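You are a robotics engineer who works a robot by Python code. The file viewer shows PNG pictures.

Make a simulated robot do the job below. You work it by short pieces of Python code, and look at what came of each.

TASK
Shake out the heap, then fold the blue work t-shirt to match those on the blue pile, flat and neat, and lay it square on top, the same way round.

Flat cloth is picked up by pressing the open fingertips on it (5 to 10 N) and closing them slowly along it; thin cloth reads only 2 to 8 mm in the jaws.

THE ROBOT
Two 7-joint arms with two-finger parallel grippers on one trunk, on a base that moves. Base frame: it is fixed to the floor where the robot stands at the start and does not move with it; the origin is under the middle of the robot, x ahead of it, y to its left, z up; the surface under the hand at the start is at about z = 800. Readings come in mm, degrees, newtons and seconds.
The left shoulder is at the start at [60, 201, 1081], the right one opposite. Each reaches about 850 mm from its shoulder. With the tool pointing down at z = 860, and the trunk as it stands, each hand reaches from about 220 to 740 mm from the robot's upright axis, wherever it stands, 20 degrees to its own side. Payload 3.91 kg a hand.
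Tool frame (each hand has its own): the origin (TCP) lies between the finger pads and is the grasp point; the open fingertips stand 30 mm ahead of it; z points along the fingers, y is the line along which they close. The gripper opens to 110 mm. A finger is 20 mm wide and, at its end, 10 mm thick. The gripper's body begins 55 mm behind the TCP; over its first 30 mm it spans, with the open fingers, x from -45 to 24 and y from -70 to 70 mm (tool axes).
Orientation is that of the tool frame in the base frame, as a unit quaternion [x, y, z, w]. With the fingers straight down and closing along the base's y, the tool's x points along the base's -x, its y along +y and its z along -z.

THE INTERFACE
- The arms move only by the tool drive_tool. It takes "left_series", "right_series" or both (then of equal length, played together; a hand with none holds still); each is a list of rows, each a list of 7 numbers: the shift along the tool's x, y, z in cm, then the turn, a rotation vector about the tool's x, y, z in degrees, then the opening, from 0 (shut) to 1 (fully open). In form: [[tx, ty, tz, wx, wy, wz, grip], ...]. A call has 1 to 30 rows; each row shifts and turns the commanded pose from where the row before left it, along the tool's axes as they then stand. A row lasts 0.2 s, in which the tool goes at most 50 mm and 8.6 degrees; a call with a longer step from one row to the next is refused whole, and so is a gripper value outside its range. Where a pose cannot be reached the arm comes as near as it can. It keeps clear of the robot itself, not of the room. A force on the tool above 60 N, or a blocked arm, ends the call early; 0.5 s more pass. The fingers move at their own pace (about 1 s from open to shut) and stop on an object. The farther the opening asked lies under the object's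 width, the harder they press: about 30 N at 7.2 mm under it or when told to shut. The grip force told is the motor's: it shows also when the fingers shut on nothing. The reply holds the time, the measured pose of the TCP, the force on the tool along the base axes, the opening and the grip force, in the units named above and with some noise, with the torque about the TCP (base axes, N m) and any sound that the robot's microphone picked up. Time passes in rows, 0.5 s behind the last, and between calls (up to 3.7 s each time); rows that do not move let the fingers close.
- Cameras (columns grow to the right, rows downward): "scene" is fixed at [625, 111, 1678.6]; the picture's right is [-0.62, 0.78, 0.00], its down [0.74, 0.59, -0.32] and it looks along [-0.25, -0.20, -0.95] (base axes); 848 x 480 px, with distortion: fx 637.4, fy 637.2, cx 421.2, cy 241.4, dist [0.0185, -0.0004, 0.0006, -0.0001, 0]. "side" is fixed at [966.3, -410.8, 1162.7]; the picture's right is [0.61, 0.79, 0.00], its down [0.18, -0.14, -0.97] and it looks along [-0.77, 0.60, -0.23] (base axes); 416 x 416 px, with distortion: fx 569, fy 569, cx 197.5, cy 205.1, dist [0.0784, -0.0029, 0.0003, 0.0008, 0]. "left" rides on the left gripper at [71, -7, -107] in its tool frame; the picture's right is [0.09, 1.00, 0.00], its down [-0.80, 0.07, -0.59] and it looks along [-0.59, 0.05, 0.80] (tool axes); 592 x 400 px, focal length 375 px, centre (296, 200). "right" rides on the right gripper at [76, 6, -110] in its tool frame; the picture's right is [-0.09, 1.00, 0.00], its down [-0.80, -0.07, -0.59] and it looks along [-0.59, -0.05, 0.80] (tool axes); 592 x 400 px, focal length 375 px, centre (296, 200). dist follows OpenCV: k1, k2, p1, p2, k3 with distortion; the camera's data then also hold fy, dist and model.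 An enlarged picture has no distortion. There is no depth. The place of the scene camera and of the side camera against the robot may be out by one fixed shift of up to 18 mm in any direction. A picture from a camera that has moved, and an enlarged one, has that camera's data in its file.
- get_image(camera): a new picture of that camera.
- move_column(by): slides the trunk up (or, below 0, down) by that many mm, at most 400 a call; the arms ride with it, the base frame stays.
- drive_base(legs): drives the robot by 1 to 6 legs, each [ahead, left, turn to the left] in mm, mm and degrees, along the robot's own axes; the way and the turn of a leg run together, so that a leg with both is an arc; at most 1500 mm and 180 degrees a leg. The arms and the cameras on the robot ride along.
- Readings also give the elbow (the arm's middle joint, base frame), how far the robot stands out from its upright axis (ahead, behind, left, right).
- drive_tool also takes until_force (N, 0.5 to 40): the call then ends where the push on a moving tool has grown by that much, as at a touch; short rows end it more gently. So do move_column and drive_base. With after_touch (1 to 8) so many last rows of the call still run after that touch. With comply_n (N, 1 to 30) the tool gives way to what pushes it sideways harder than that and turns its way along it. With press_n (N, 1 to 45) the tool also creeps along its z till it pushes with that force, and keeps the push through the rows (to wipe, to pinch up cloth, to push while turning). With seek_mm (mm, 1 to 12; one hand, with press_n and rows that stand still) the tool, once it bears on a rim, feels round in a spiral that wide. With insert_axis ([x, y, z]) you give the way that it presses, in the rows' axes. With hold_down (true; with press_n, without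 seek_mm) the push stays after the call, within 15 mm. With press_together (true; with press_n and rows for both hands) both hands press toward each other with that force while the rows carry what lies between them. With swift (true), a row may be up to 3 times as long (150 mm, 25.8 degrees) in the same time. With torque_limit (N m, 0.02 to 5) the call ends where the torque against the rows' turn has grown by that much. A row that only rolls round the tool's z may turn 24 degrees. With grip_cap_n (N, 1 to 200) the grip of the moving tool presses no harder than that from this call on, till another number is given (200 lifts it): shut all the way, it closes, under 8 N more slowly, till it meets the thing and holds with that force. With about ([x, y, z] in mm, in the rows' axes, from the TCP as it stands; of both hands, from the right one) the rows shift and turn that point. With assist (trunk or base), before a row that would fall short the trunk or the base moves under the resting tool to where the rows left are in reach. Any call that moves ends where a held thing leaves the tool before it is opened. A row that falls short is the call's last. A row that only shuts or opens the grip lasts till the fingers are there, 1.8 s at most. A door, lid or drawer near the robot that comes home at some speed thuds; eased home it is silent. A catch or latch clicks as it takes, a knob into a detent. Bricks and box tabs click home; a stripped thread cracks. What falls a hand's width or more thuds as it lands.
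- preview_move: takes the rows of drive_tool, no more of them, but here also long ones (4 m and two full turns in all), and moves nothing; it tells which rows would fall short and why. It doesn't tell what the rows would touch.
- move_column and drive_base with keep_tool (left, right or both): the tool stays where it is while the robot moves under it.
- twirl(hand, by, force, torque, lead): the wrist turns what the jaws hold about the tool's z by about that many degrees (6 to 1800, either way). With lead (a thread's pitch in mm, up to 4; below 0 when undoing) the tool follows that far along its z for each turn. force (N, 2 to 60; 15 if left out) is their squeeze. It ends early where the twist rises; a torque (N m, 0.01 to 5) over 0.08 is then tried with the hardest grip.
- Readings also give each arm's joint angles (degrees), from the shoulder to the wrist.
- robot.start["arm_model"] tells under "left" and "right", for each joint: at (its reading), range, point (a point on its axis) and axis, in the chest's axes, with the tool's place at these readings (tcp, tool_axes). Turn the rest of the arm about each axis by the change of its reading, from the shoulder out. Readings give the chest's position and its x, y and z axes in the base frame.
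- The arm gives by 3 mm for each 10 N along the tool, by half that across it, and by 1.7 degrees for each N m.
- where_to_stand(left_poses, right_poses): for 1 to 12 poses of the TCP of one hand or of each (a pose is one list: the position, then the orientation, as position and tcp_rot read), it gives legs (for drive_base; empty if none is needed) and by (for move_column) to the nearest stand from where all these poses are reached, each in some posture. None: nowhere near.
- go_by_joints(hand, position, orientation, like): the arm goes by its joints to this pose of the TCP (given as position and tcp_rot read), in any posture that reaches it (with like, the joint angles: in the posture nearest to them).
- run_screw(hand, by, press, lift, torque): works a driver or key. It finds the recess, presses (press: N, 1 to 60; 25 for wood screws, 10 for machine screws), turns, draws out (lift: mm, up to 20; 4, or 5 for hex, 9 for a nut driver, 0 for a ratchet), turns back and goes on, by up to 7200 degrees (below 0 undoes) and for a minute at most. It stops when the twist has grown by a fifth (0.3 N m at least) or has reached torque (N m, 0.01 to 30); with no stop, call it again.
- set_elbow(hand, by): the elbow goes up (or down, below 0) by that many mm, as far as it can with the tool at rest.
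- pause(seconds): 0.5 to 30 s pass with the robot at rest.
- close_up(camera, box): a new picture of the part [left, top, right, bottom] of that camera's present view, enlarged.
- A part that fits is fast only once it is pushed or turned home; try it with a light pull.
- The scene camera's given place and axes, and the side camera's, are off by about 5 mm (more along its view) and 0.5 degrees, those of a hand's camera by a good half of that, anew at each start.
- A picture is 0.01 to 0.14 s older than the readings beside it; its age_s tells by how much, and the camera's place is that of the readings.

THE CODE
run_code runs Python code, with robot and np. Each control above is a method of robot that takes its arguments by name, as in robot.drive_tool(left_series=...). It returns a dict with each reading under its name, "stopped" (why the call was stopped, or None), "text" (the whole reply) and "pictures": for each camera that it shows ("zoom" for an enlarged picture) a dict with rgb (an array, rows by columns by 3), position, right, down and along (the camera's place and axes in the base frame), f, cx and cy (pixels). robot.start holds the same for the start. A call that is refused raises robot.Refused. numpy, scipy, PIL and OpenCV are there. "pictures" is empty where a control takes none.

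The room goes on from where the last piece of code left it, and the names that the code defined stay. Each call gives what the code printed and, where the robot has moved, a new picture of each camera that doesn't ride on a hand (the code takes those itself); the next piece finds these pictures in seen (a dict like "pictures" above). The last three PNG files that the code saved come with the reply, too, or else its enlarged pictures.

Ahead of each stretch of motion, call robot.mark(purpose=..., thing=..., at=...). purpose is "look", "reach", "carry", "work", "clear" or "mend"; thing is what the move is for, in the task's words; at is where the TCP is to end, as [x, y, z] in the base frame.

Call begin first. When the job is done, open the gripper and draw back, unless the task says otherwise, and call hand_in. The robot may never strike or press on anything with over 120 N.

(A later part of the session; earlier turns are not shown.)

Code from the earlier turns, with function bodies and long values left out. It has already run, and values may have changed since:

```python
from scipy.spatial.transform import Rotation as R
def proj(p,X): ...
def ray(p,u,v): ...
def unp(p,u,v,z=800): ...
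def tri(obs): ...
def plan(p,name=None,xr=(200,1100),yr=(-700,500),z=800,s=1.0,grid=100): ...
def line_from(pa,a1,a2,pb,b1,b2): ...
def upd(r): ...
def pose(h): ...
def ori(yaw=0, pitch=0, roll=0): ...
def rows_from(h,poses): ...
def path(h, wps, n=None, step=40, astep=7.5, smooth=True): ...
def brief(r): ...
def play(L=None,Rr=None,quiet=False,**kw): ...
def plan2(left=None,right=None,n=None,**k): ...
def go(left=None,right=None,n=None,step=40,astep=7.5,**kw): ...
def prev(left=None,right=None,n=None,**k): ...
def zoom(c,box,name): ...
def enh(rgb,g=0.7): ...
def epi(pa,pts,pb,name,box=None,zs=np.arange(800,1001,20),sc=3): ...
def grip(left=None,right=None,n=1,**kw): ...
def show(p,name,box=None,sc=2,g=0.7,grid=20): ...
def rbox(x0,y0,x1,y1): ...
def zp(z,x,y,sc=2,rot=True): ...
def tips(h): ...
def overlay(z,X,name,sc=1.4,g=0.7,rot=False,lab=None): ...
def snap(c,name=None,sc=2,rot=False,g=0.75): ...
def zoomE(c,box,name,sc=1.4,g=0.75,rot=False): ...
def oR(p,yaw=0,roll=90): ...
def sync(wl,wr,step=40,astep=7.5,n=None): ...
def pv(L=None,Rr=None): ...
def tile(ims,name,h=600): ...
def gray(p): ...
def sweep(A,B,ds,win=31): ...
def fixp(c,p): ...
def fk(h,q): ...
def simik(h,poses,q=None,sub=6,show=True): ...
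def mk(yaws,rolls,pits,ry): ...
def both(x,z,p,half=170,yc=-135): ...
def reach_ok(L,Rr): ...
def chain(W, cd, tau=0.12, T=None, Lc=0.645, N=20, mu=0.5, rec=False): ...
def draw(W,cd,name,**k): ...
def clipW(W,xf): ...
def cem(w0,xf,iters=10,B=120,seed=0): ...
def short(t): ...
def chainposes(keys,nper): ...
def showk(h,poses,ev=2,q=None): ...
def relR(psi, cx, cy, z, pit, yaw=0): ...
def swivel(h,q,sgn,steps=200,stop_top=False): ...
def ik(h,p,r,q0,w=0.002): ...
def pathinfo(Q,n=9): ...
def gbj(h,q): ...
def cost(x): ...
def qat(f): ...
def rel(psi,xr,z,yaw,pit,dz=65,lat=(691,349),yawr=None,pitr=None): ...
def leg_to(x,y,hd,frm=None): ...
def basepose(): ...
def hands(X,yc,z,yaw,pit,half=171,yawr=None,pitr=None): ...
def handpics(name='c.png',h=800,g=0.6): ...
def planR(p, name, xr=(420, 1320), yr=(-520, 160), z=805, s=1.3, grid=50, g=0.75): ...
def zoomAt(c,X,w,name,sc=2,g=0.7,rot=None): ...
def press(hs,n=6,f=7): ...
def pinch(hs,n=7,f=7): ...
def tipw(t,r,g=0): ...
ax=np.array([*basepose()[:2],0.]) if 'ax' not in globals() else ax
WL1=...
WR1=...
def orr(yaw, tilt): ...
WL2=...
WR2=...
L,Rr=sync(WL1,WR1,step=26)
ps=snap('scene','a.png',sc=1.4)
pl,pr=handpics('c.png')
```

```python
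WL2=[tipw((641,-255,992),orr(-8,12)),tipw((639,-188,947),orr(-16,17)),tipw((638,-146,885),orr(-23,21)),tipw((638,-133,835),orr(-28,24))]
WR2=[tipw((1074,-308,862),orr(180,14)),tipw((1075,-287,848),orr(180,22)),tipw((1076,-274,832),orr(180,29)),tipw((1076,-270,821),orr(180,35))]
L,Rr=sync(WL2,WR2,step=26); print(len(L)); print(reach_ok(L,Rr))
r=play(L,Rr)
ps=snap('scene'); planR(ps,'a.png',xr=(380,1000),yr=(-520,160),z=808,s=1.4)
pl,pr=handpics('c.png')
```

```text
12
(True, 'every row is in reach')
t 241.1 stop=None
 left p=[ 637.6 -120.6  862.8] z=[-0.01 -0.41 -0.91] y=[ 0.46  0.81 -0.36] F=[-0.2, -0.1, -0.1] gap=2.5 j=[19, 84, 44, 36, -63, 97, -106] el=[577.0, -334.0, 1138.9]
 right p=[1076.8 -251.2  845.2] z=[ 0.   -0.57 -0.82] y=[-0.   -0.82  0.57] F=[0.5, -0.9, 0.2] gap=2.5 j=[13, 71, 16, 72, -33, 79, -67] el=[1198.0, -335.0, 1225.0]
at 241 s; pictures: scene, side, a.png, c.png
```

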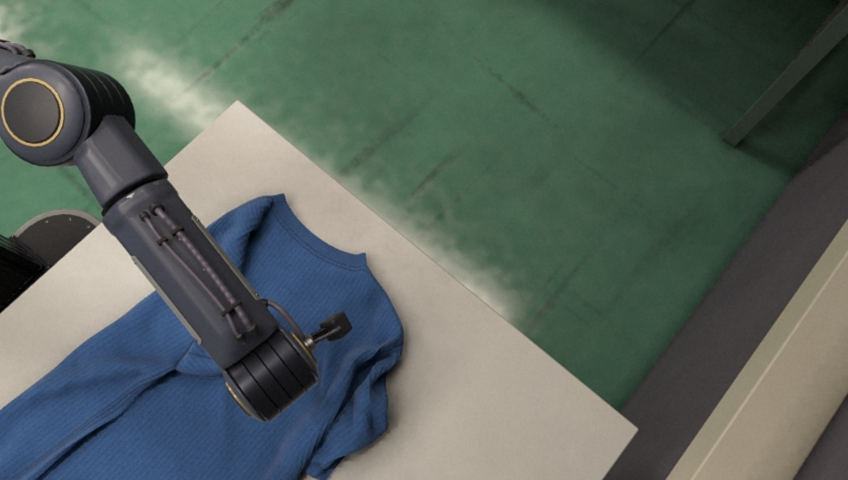

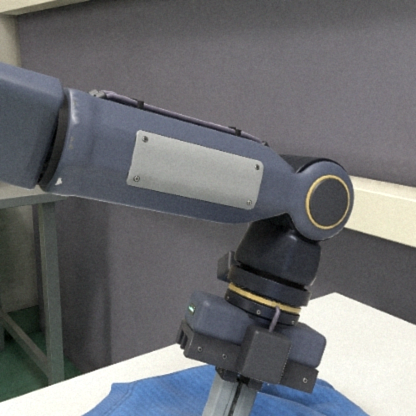

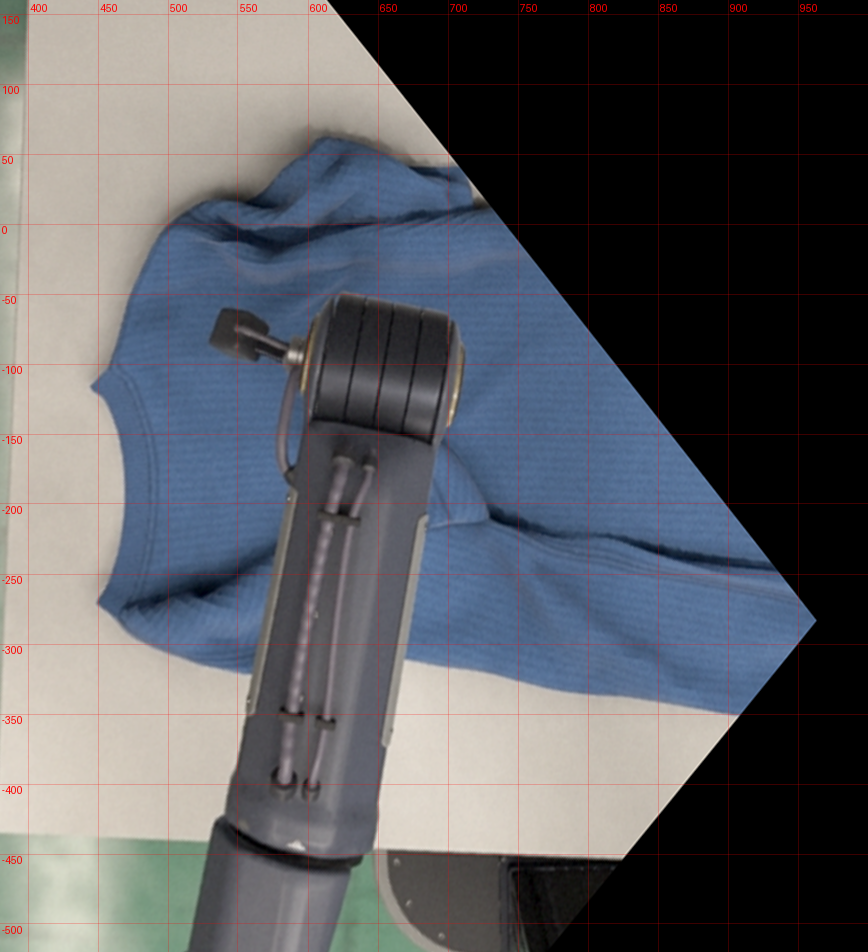

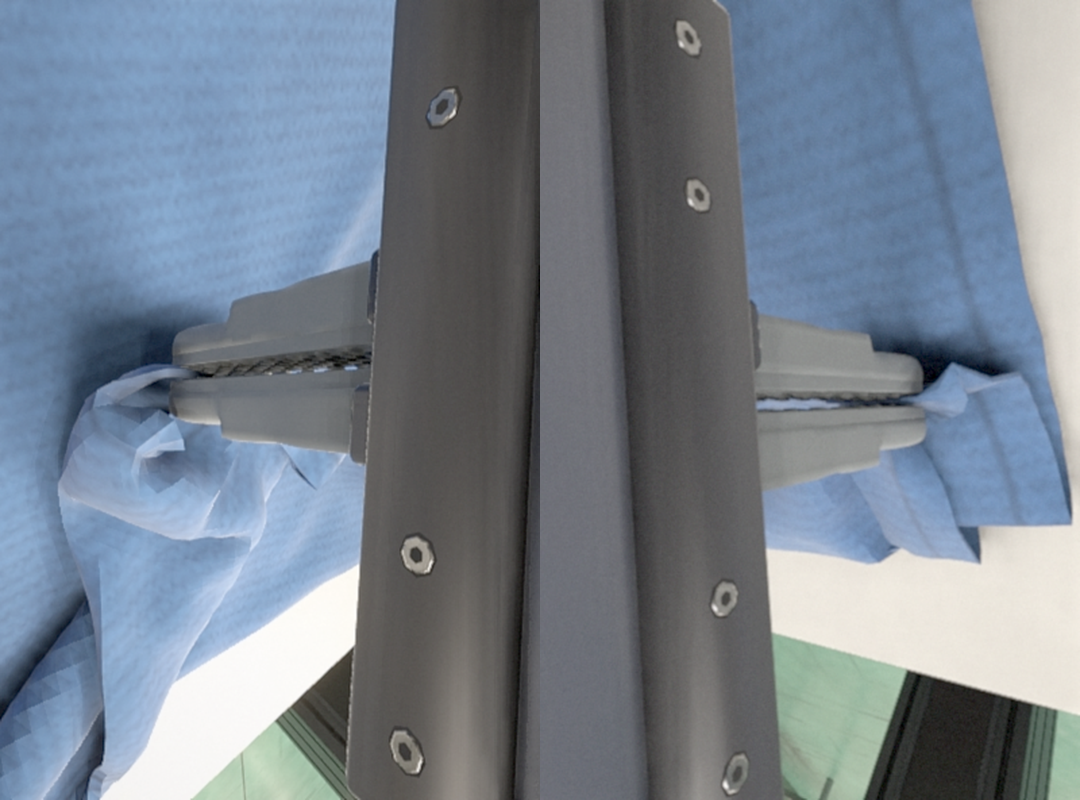

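```python
planR(pr,'b.png',xr=(900,1200),yr=(-480,-150),z=808,s=2.8,grid=25,g=0.6)
planR(pl,'c.png',xr=(450,900),yr=(-450,0),z=810,s=2.2,grid=25,g=0.8)
z=zoomE('right',[200,20,500,223],'a.png',sc=2,rot=True)
```

```text
at 241 s; pictures: b.png, c.png, a.png
```

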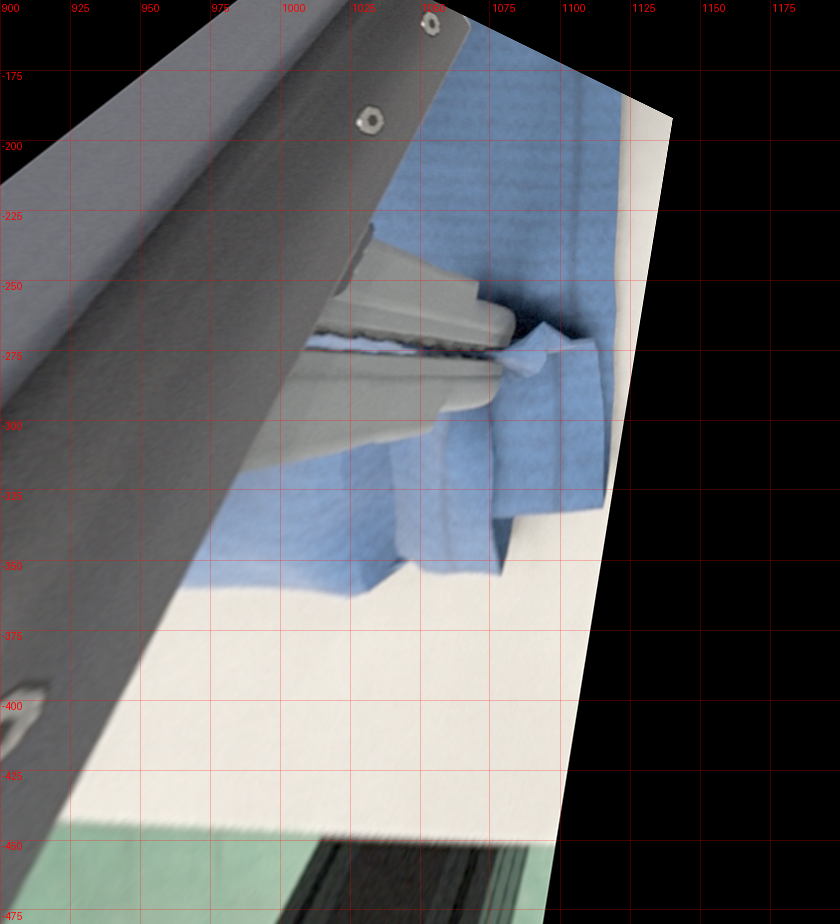

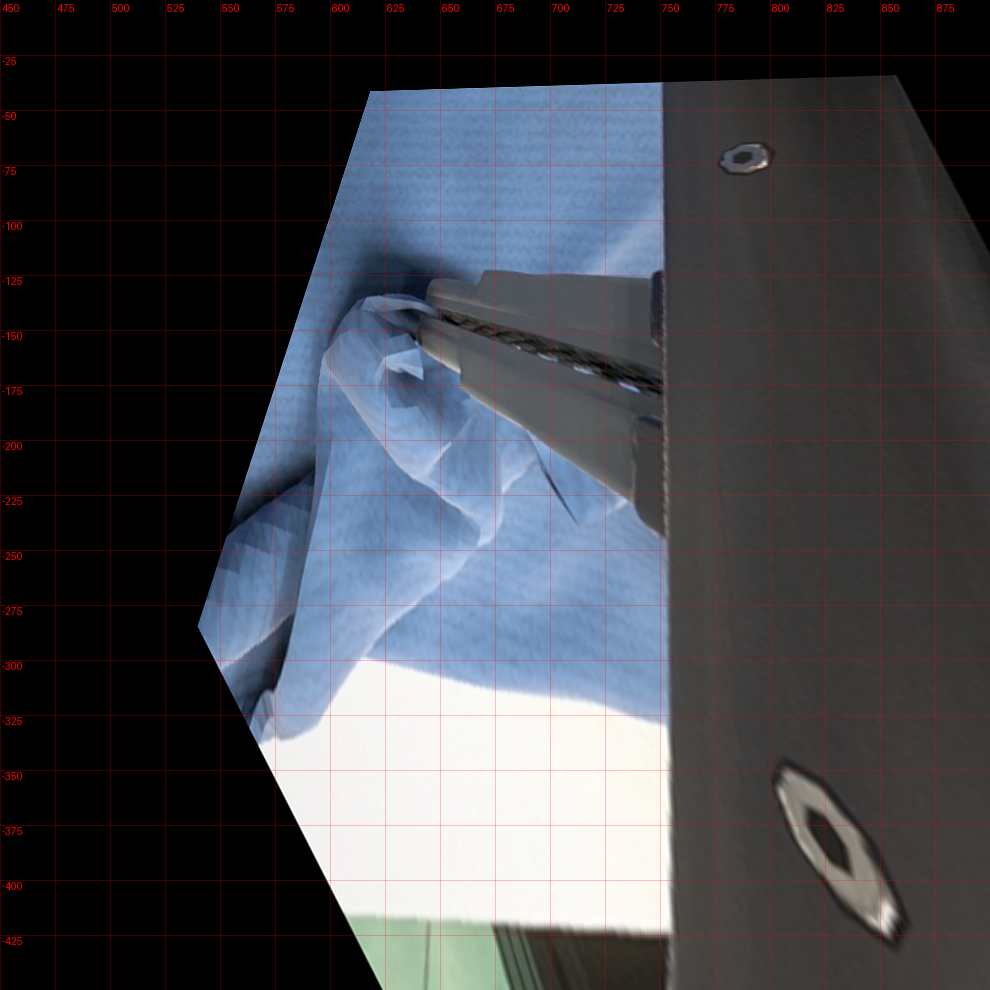

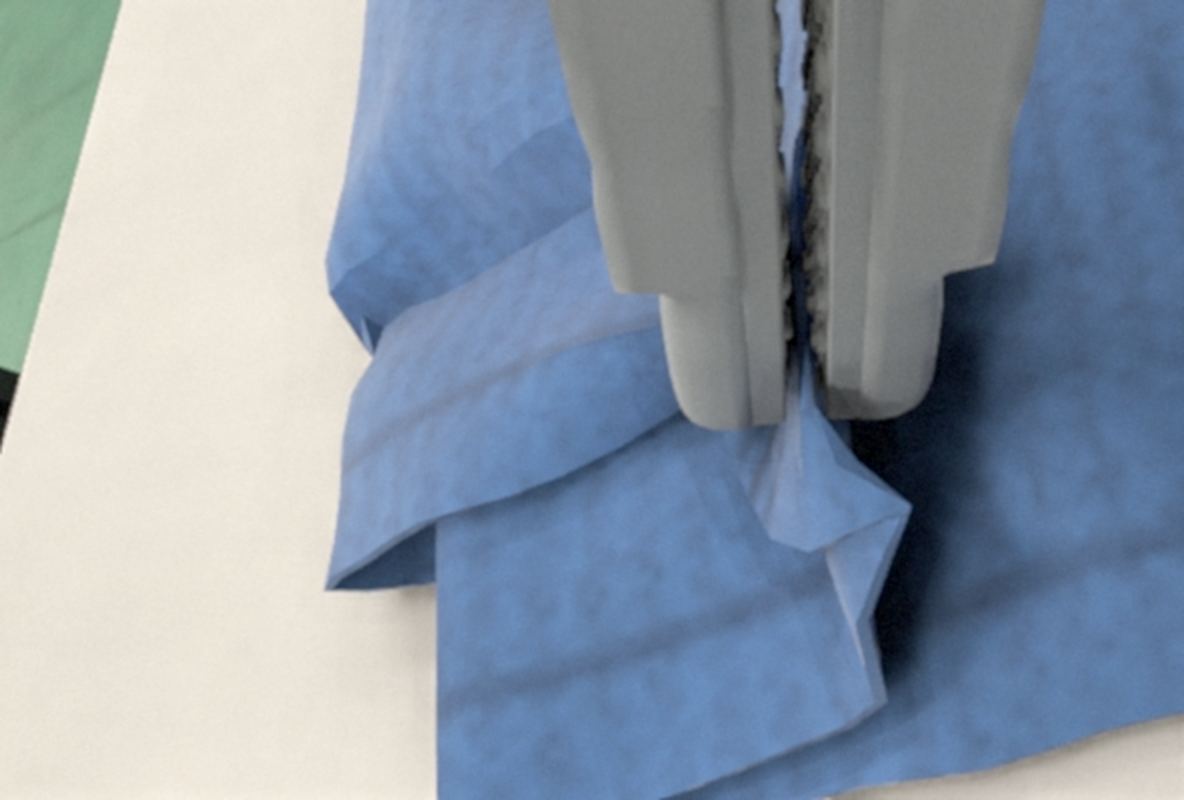

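```python
z=zoomE('left',[20,0,400,257],'a.png',sc=2,rot=True,g=0.9)
z2=zoomE('scene',[120,160,440,341],'b.png',sc=1.5)
```

```text
at 241 s; pictures: a.png, b.png
```

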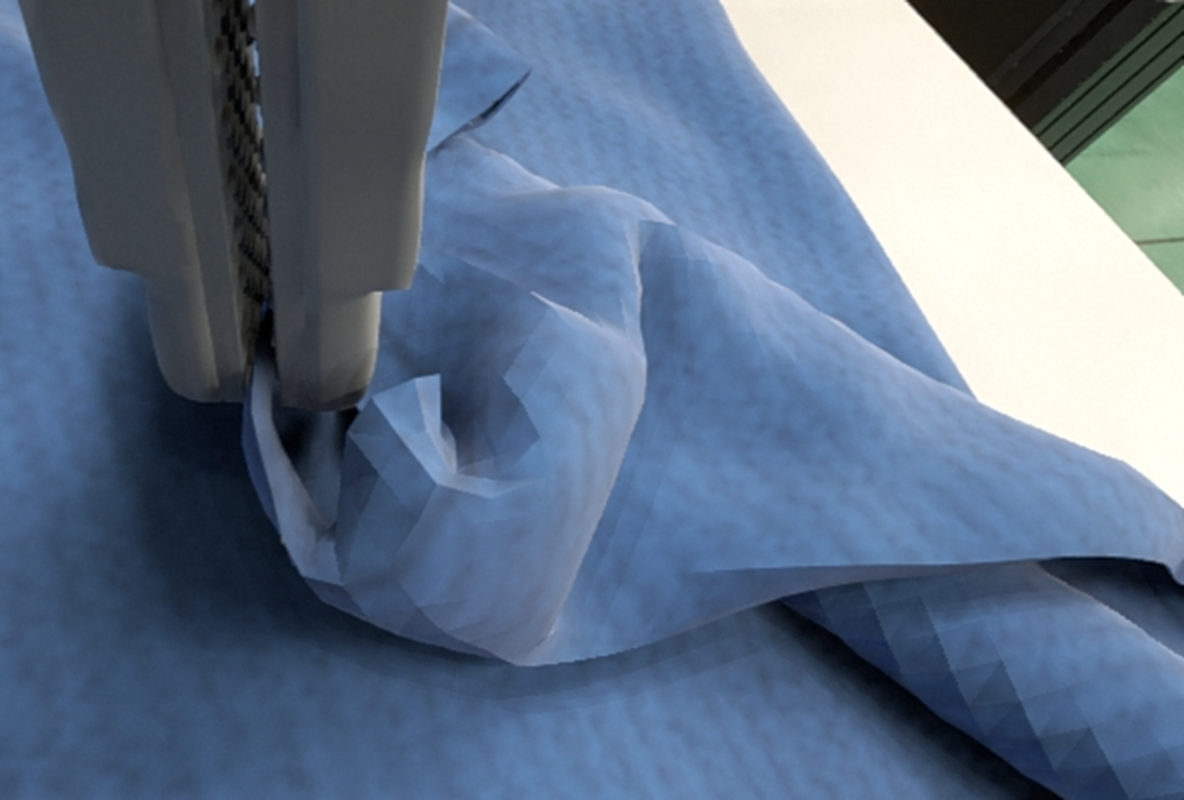

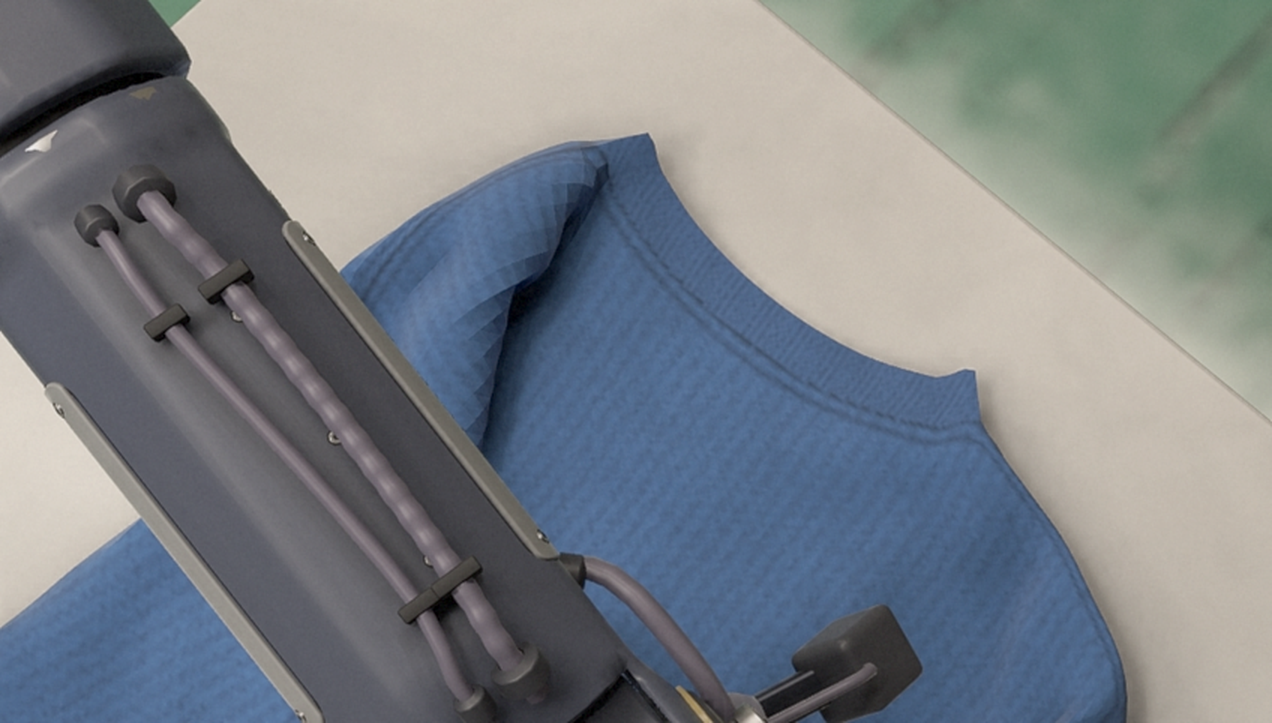

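```python
WLa=[tipw((650,-170,890),orr(-28,20)),tipw((672,-250,945),orr(-25,12)),tipw((692,-335,962),orr(-22,4)),tipw((695,-372,950),orr(-22,0))]
WRa=[tipw((1078,-262,828),orr(180,33)),tipw((1080,-256,832),orr(180,32)),tipw((1082,-252,834),orr(180,31)),tipw((1083,-250,835),orr(180,30))]
L,Rr=sync(WLa,WRa,step=30); print(len(L)); print(reach_ok(L,Rr)); showk('left',L);
print([ (j['range']) for j in robot.start['arm_model']['left']['joints']] if 'joints' in robot.start['arm_model']['left'] else robot.start['arm_model']['left'].keys())
```

```text
11
(True, 'every row is in reach')
[ 25  73  46  57 -61  93 -96] el [-362  351 1187] tcp [-246  555  908]
[ 30  64  49  75 -60  87 -86] el [-395  320 1230] tcp [-235  513  941]
[ 34  55  53  91 -59  81 -77] el [-414  286 1271] tcp [-223  467  971]
[ 39  47  56 107 -59  73 -67] el [-426  249 1306] tcp [-211  415  984]
[ 43  39  59 122 -61  64 -58] el [-428  214 1337] tcp [-201  361  988]
dict_keys(['at', 'range', 'point', 'axis', 'slides', 'tcp', 'tool_axes'])
at 241 s; pictures: scene, side
```

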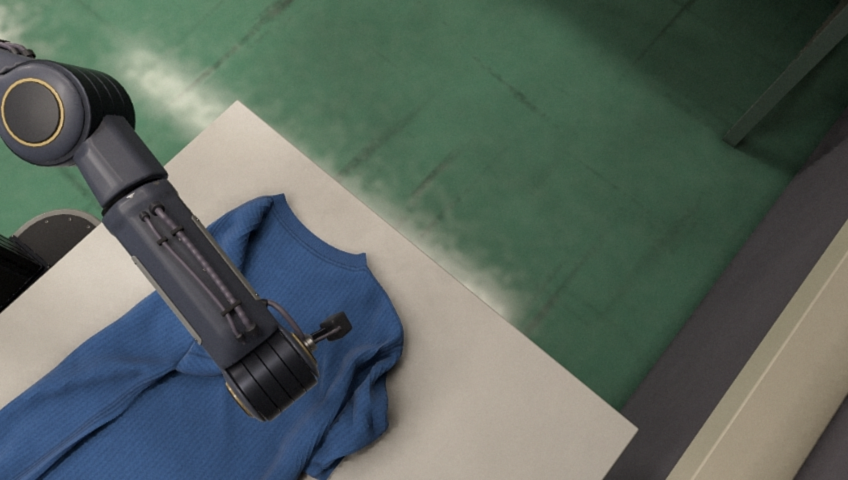

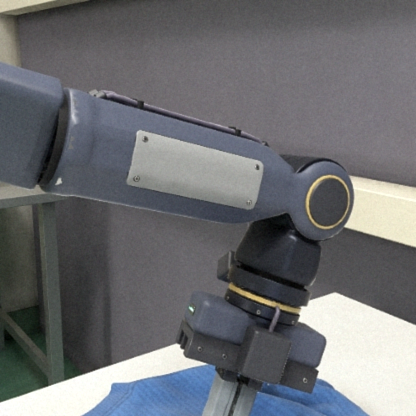

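```python
robot.mark(purpose='mend',thing='blue work t-shirt',at=[692,-165,850])
r=play(L,Rr)
ps=snap('scene'); planR(ps,'a.png',xr=(380,1000),yr=(-520,160),z=808,s=1.4)
z2=zoomE('scene',[0,130,400,356],'b.png',sc=1.5)
pl,pr=handpics('c.png')
```

```text
t 244.6 stop=None
 left p=[ 694.  -373.3  980. ] z=[ 0. -0. -1.] y=[0.38 0.93 0.  ] F=[-0.3, 0.6, 0.1] gap=2.5 j=[47, 39, 62, 129, -67, 61, -52] el=[456.0, -510.0, 1338.0]
 right p=[1081.5 -236.6  862.5] z=[-0.   -0.5  -0.86] y=[-0.   -0.86  0.5 ] F=[0.3, -0.8, 0.1] gap=2.5 j=[12, 67, 16, 73, -34, 77, -67] el=[1202.0, -341.0, 1243.0]
at 245 s; pictures: scene, side, a.png, b.png, c.png
```

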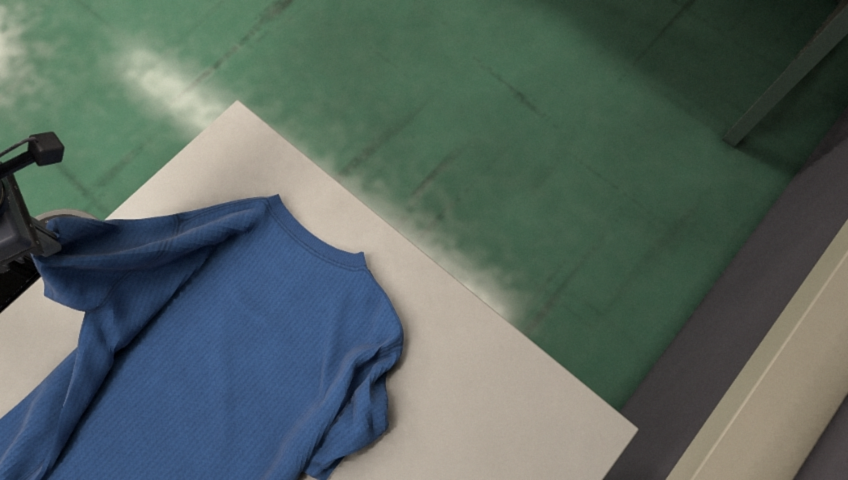

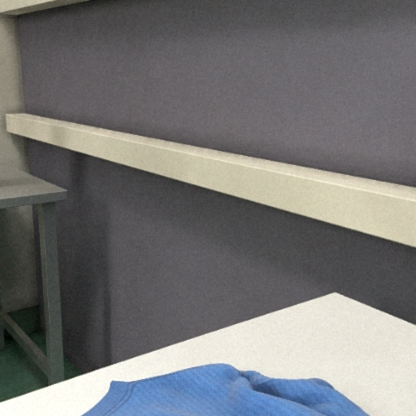

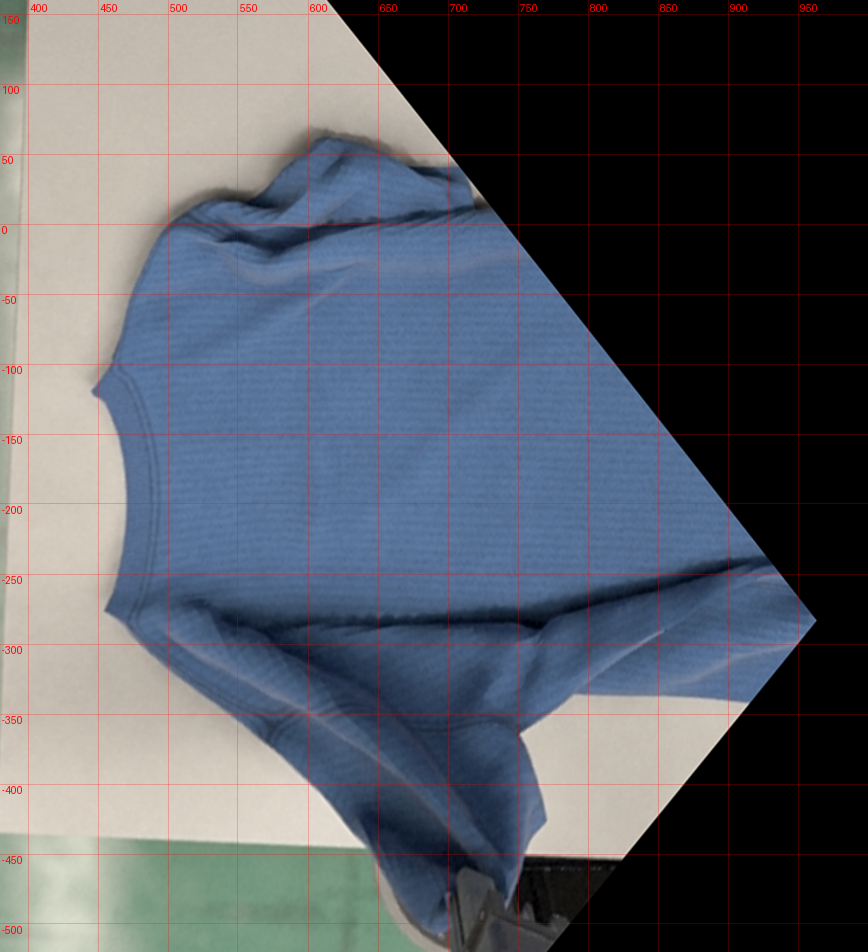

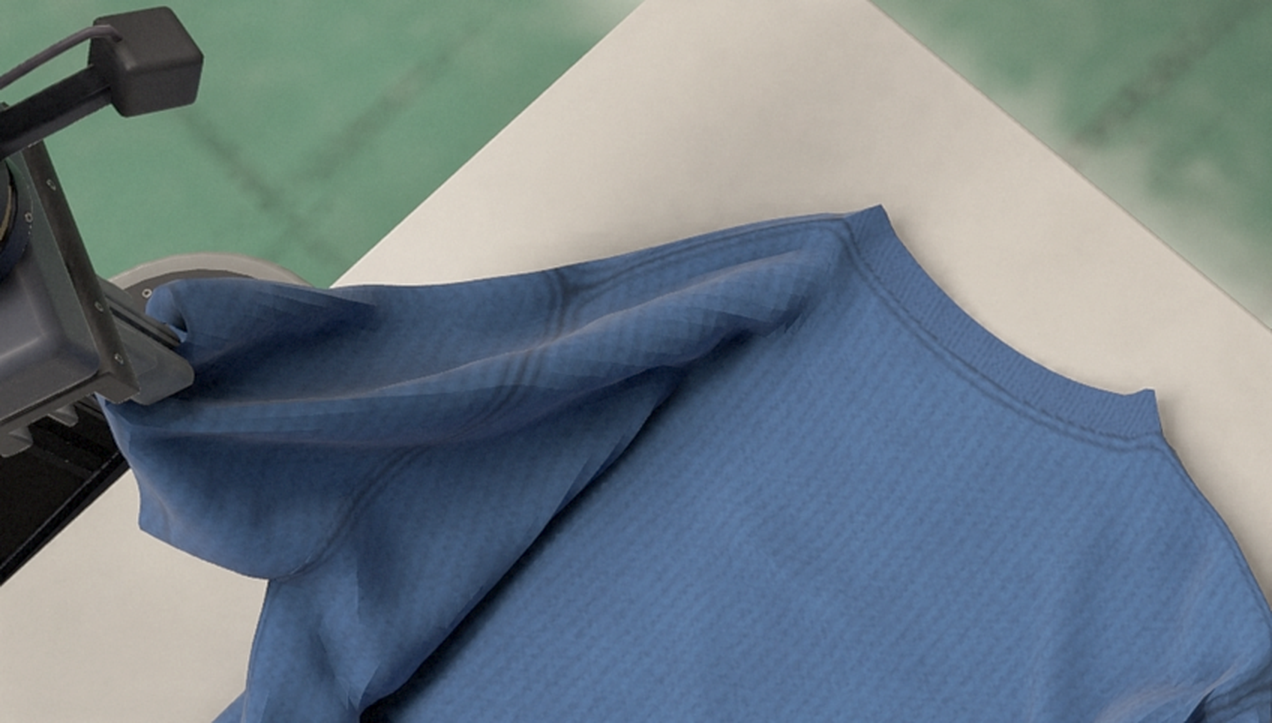

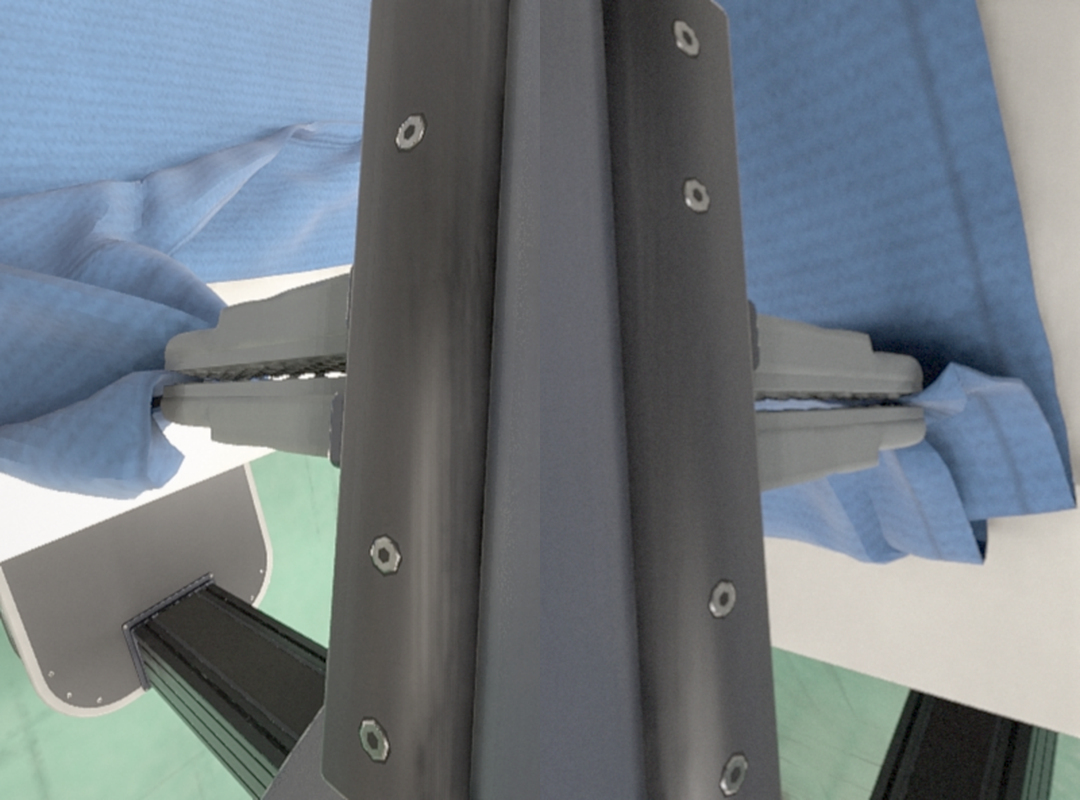

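```python
WLa=[tipw((662,-405,960),orr(-12,-3)),tipw((638,-442,938),orr(-5,-8))]
L,Rr=sync(WLa,[(None,None,None)]*2,step=25); print(len(L)); print(reach_ok(L,None)); showk('left',L,ev=1);
r=play(L,None)
ps=snap('scene'); planR(ps,'a.png',xr=(380,1000),yr=(-520,160),z=808,s=1.4)
z2=zoomE('scene',[0,130,400,356],'b.png',sc=1.5)
pl,pr=handpics('c.png')
```

```text
4
(True, 'every row is in reach')
[ 53  34  65 133 -66  57 -49] el [-439  167 1356] tcp [-217  316  985]
[ 61  28  68 137 -65  52 -47] el [-434  133 1376] tcp [-233  299  989]
[ 67  25  67 142 -70  46 -43] el [-428  112 1387] tcp [-244  280  978]
[ 72  22  66 147 -78  39 -38] el [-421   94 1397] tcp [-256  261  968]
t 246.1 stop=None
 left p=[ 637.8 -446.1  967.5] z=[ 0.    0.14 -0.99] y=[0.09 0.99 0.14] F=[0.0, 0.4, 0.2] gap=2.5 j=[73, 22, 66, 147, -78, 39, -38] el=[474.0, -616.0, 1397.0]
 right p=[1081.8 -236.7  862.1] z=[-0.   -0.5  -0.86] y=[-0.   -0.86  0.5 ] F=[0.2, -0.9, 0.0] gap=2.5 j=[12, 68, 16, 73, -34, 77, -67] el=[1202.0, -341.0, 1242.0]
at 247 s; pictures: scene, side, a.png, b.png, c.png
```

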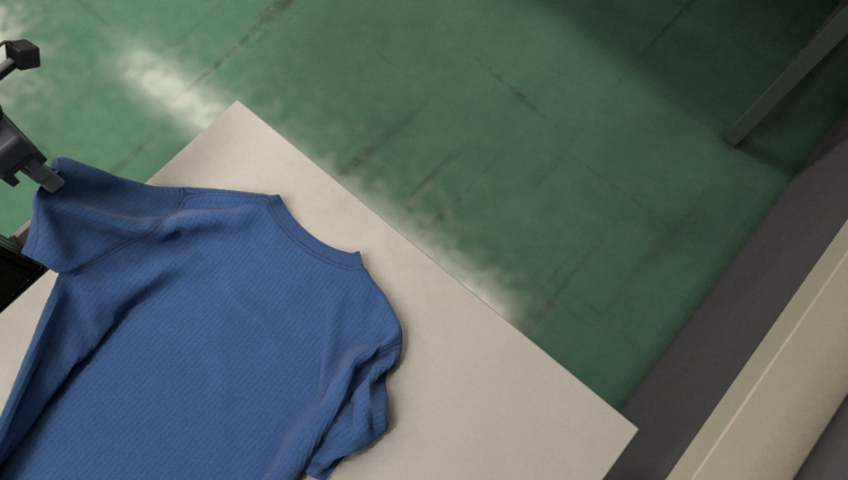

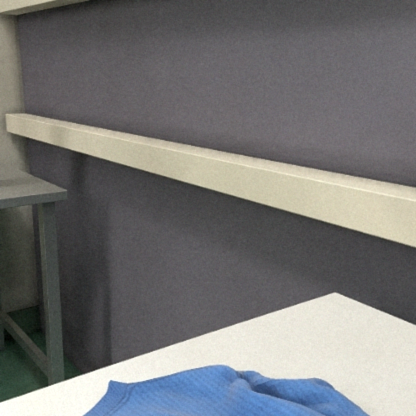

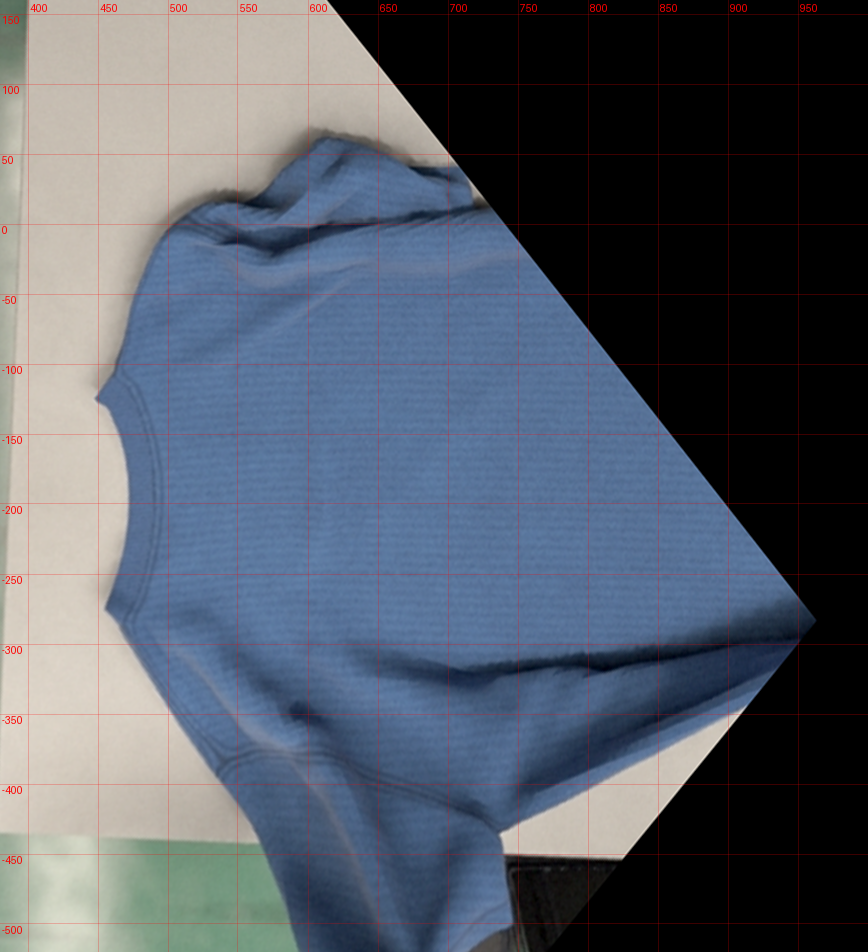

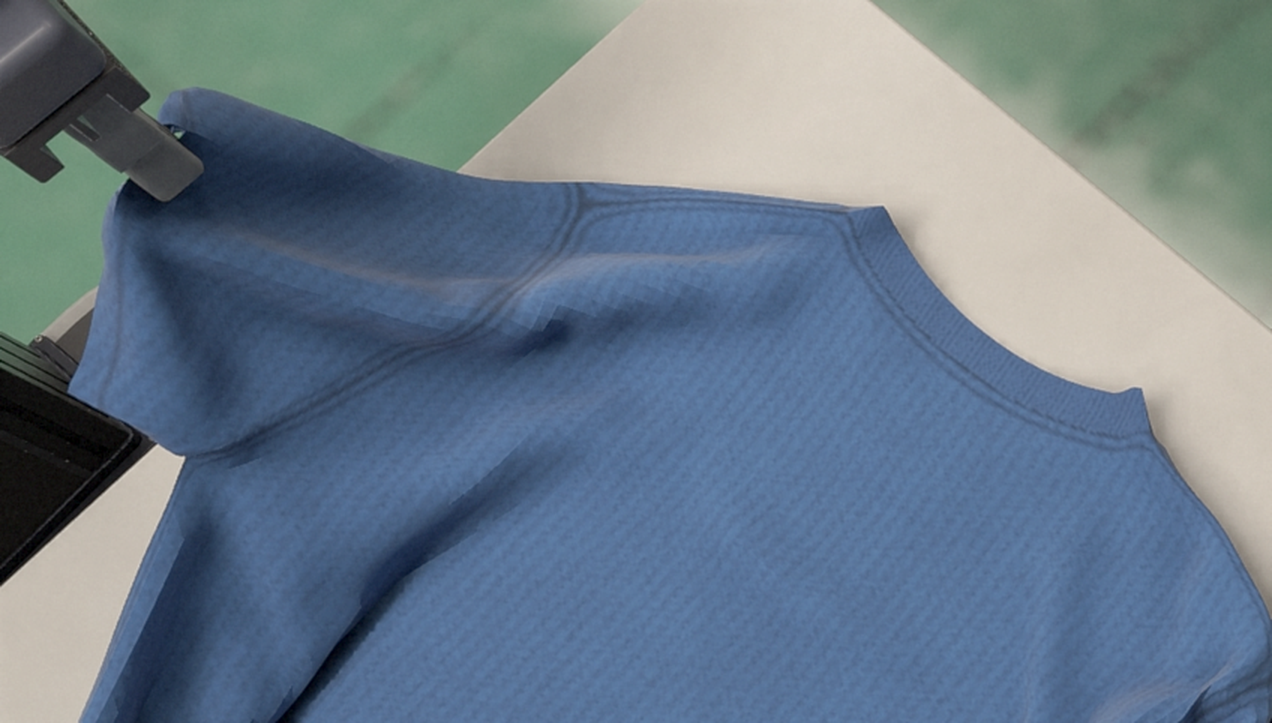

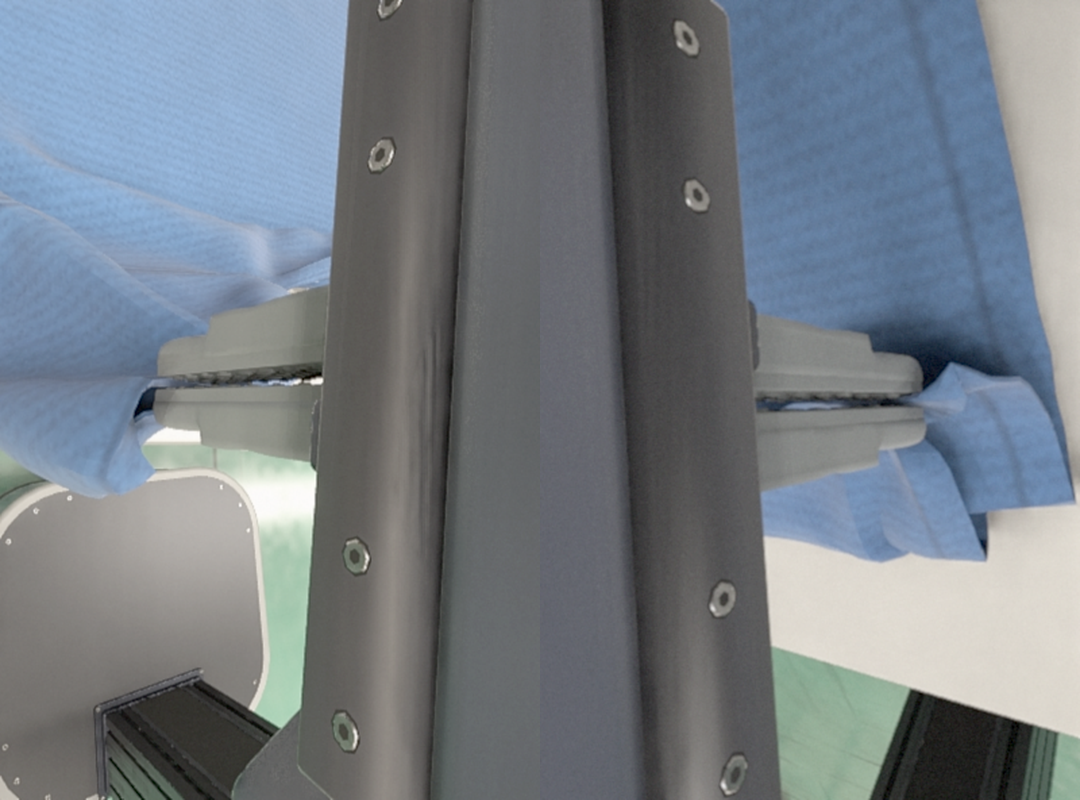

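```python
robot.mark(purpose='work',thing='blue work t-shirt',at=[634,-168,855])
WLa=[tipw((636,-392,960),orr(-8,-2)),tipw((634,-330,968),orr(-12,5)),tipw((632,-255,945),orr(-18,13)),tipw((632,-200,890),orr(-24,20)),tipw((634,-178,835),orr(-28,25))]
WRa=[tipw((1083,-250,836),orr(180,30)),tipw((1084,-248,836),orr(180,30)),tipw((1085,-242,834),orr(180,31)),tipw((1086,-235,829),orr(180,33)),tipw((1086,-230,822),orr(180,35))]
L,Rr=sync(WLa,WRa,step=27); print(len(L)); ok=reach_ok(L,Rr); print(ok)
assert ok[0]
r=play(L,Rr)
ps=snap('scene'); planR(ps,'a.png',xr=(380,1000),yr=(-520,160),z=808,s=1.4)
pl,pr=snap('left'),snap('right')
planR(pr,'b.png',xr=(900,1200),yr=(-430,-130),z=808,s=2.8,grid=25,g=0.6)
planR(pl,'c.png',xr=(450,900),yr=(-450,0),z=810,s=2.2,grid=25,g=0.8)
```

```text
13
(True, 'every row is in reach')
t 250.5 stop=None
 left p=[ 633.8 -165.1  861.8] z=[-0.   -0.42 -0.91] y=[ 0.46  0.8  -0.37] F=[-0.4, 0.1, 0.3] gap=2.5 j=[27, 79, 46, 54, -64, 94, -98] el=[528.0, -357.0, 1154.0]
 right p=[1086.4 -211.8  846.1] z=[-0.   -0.57 -0.82] y=[ 0.   -0.82  0.57] F=[0.4, -0.8, 0.3] gap=2.5 j=[12, 75, 16, 60, -33, 85, -71] el=[1187.0, -327.0, 1204.0]
at 251 s; pictures: scene, side, a.png, b.png, c.png
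```

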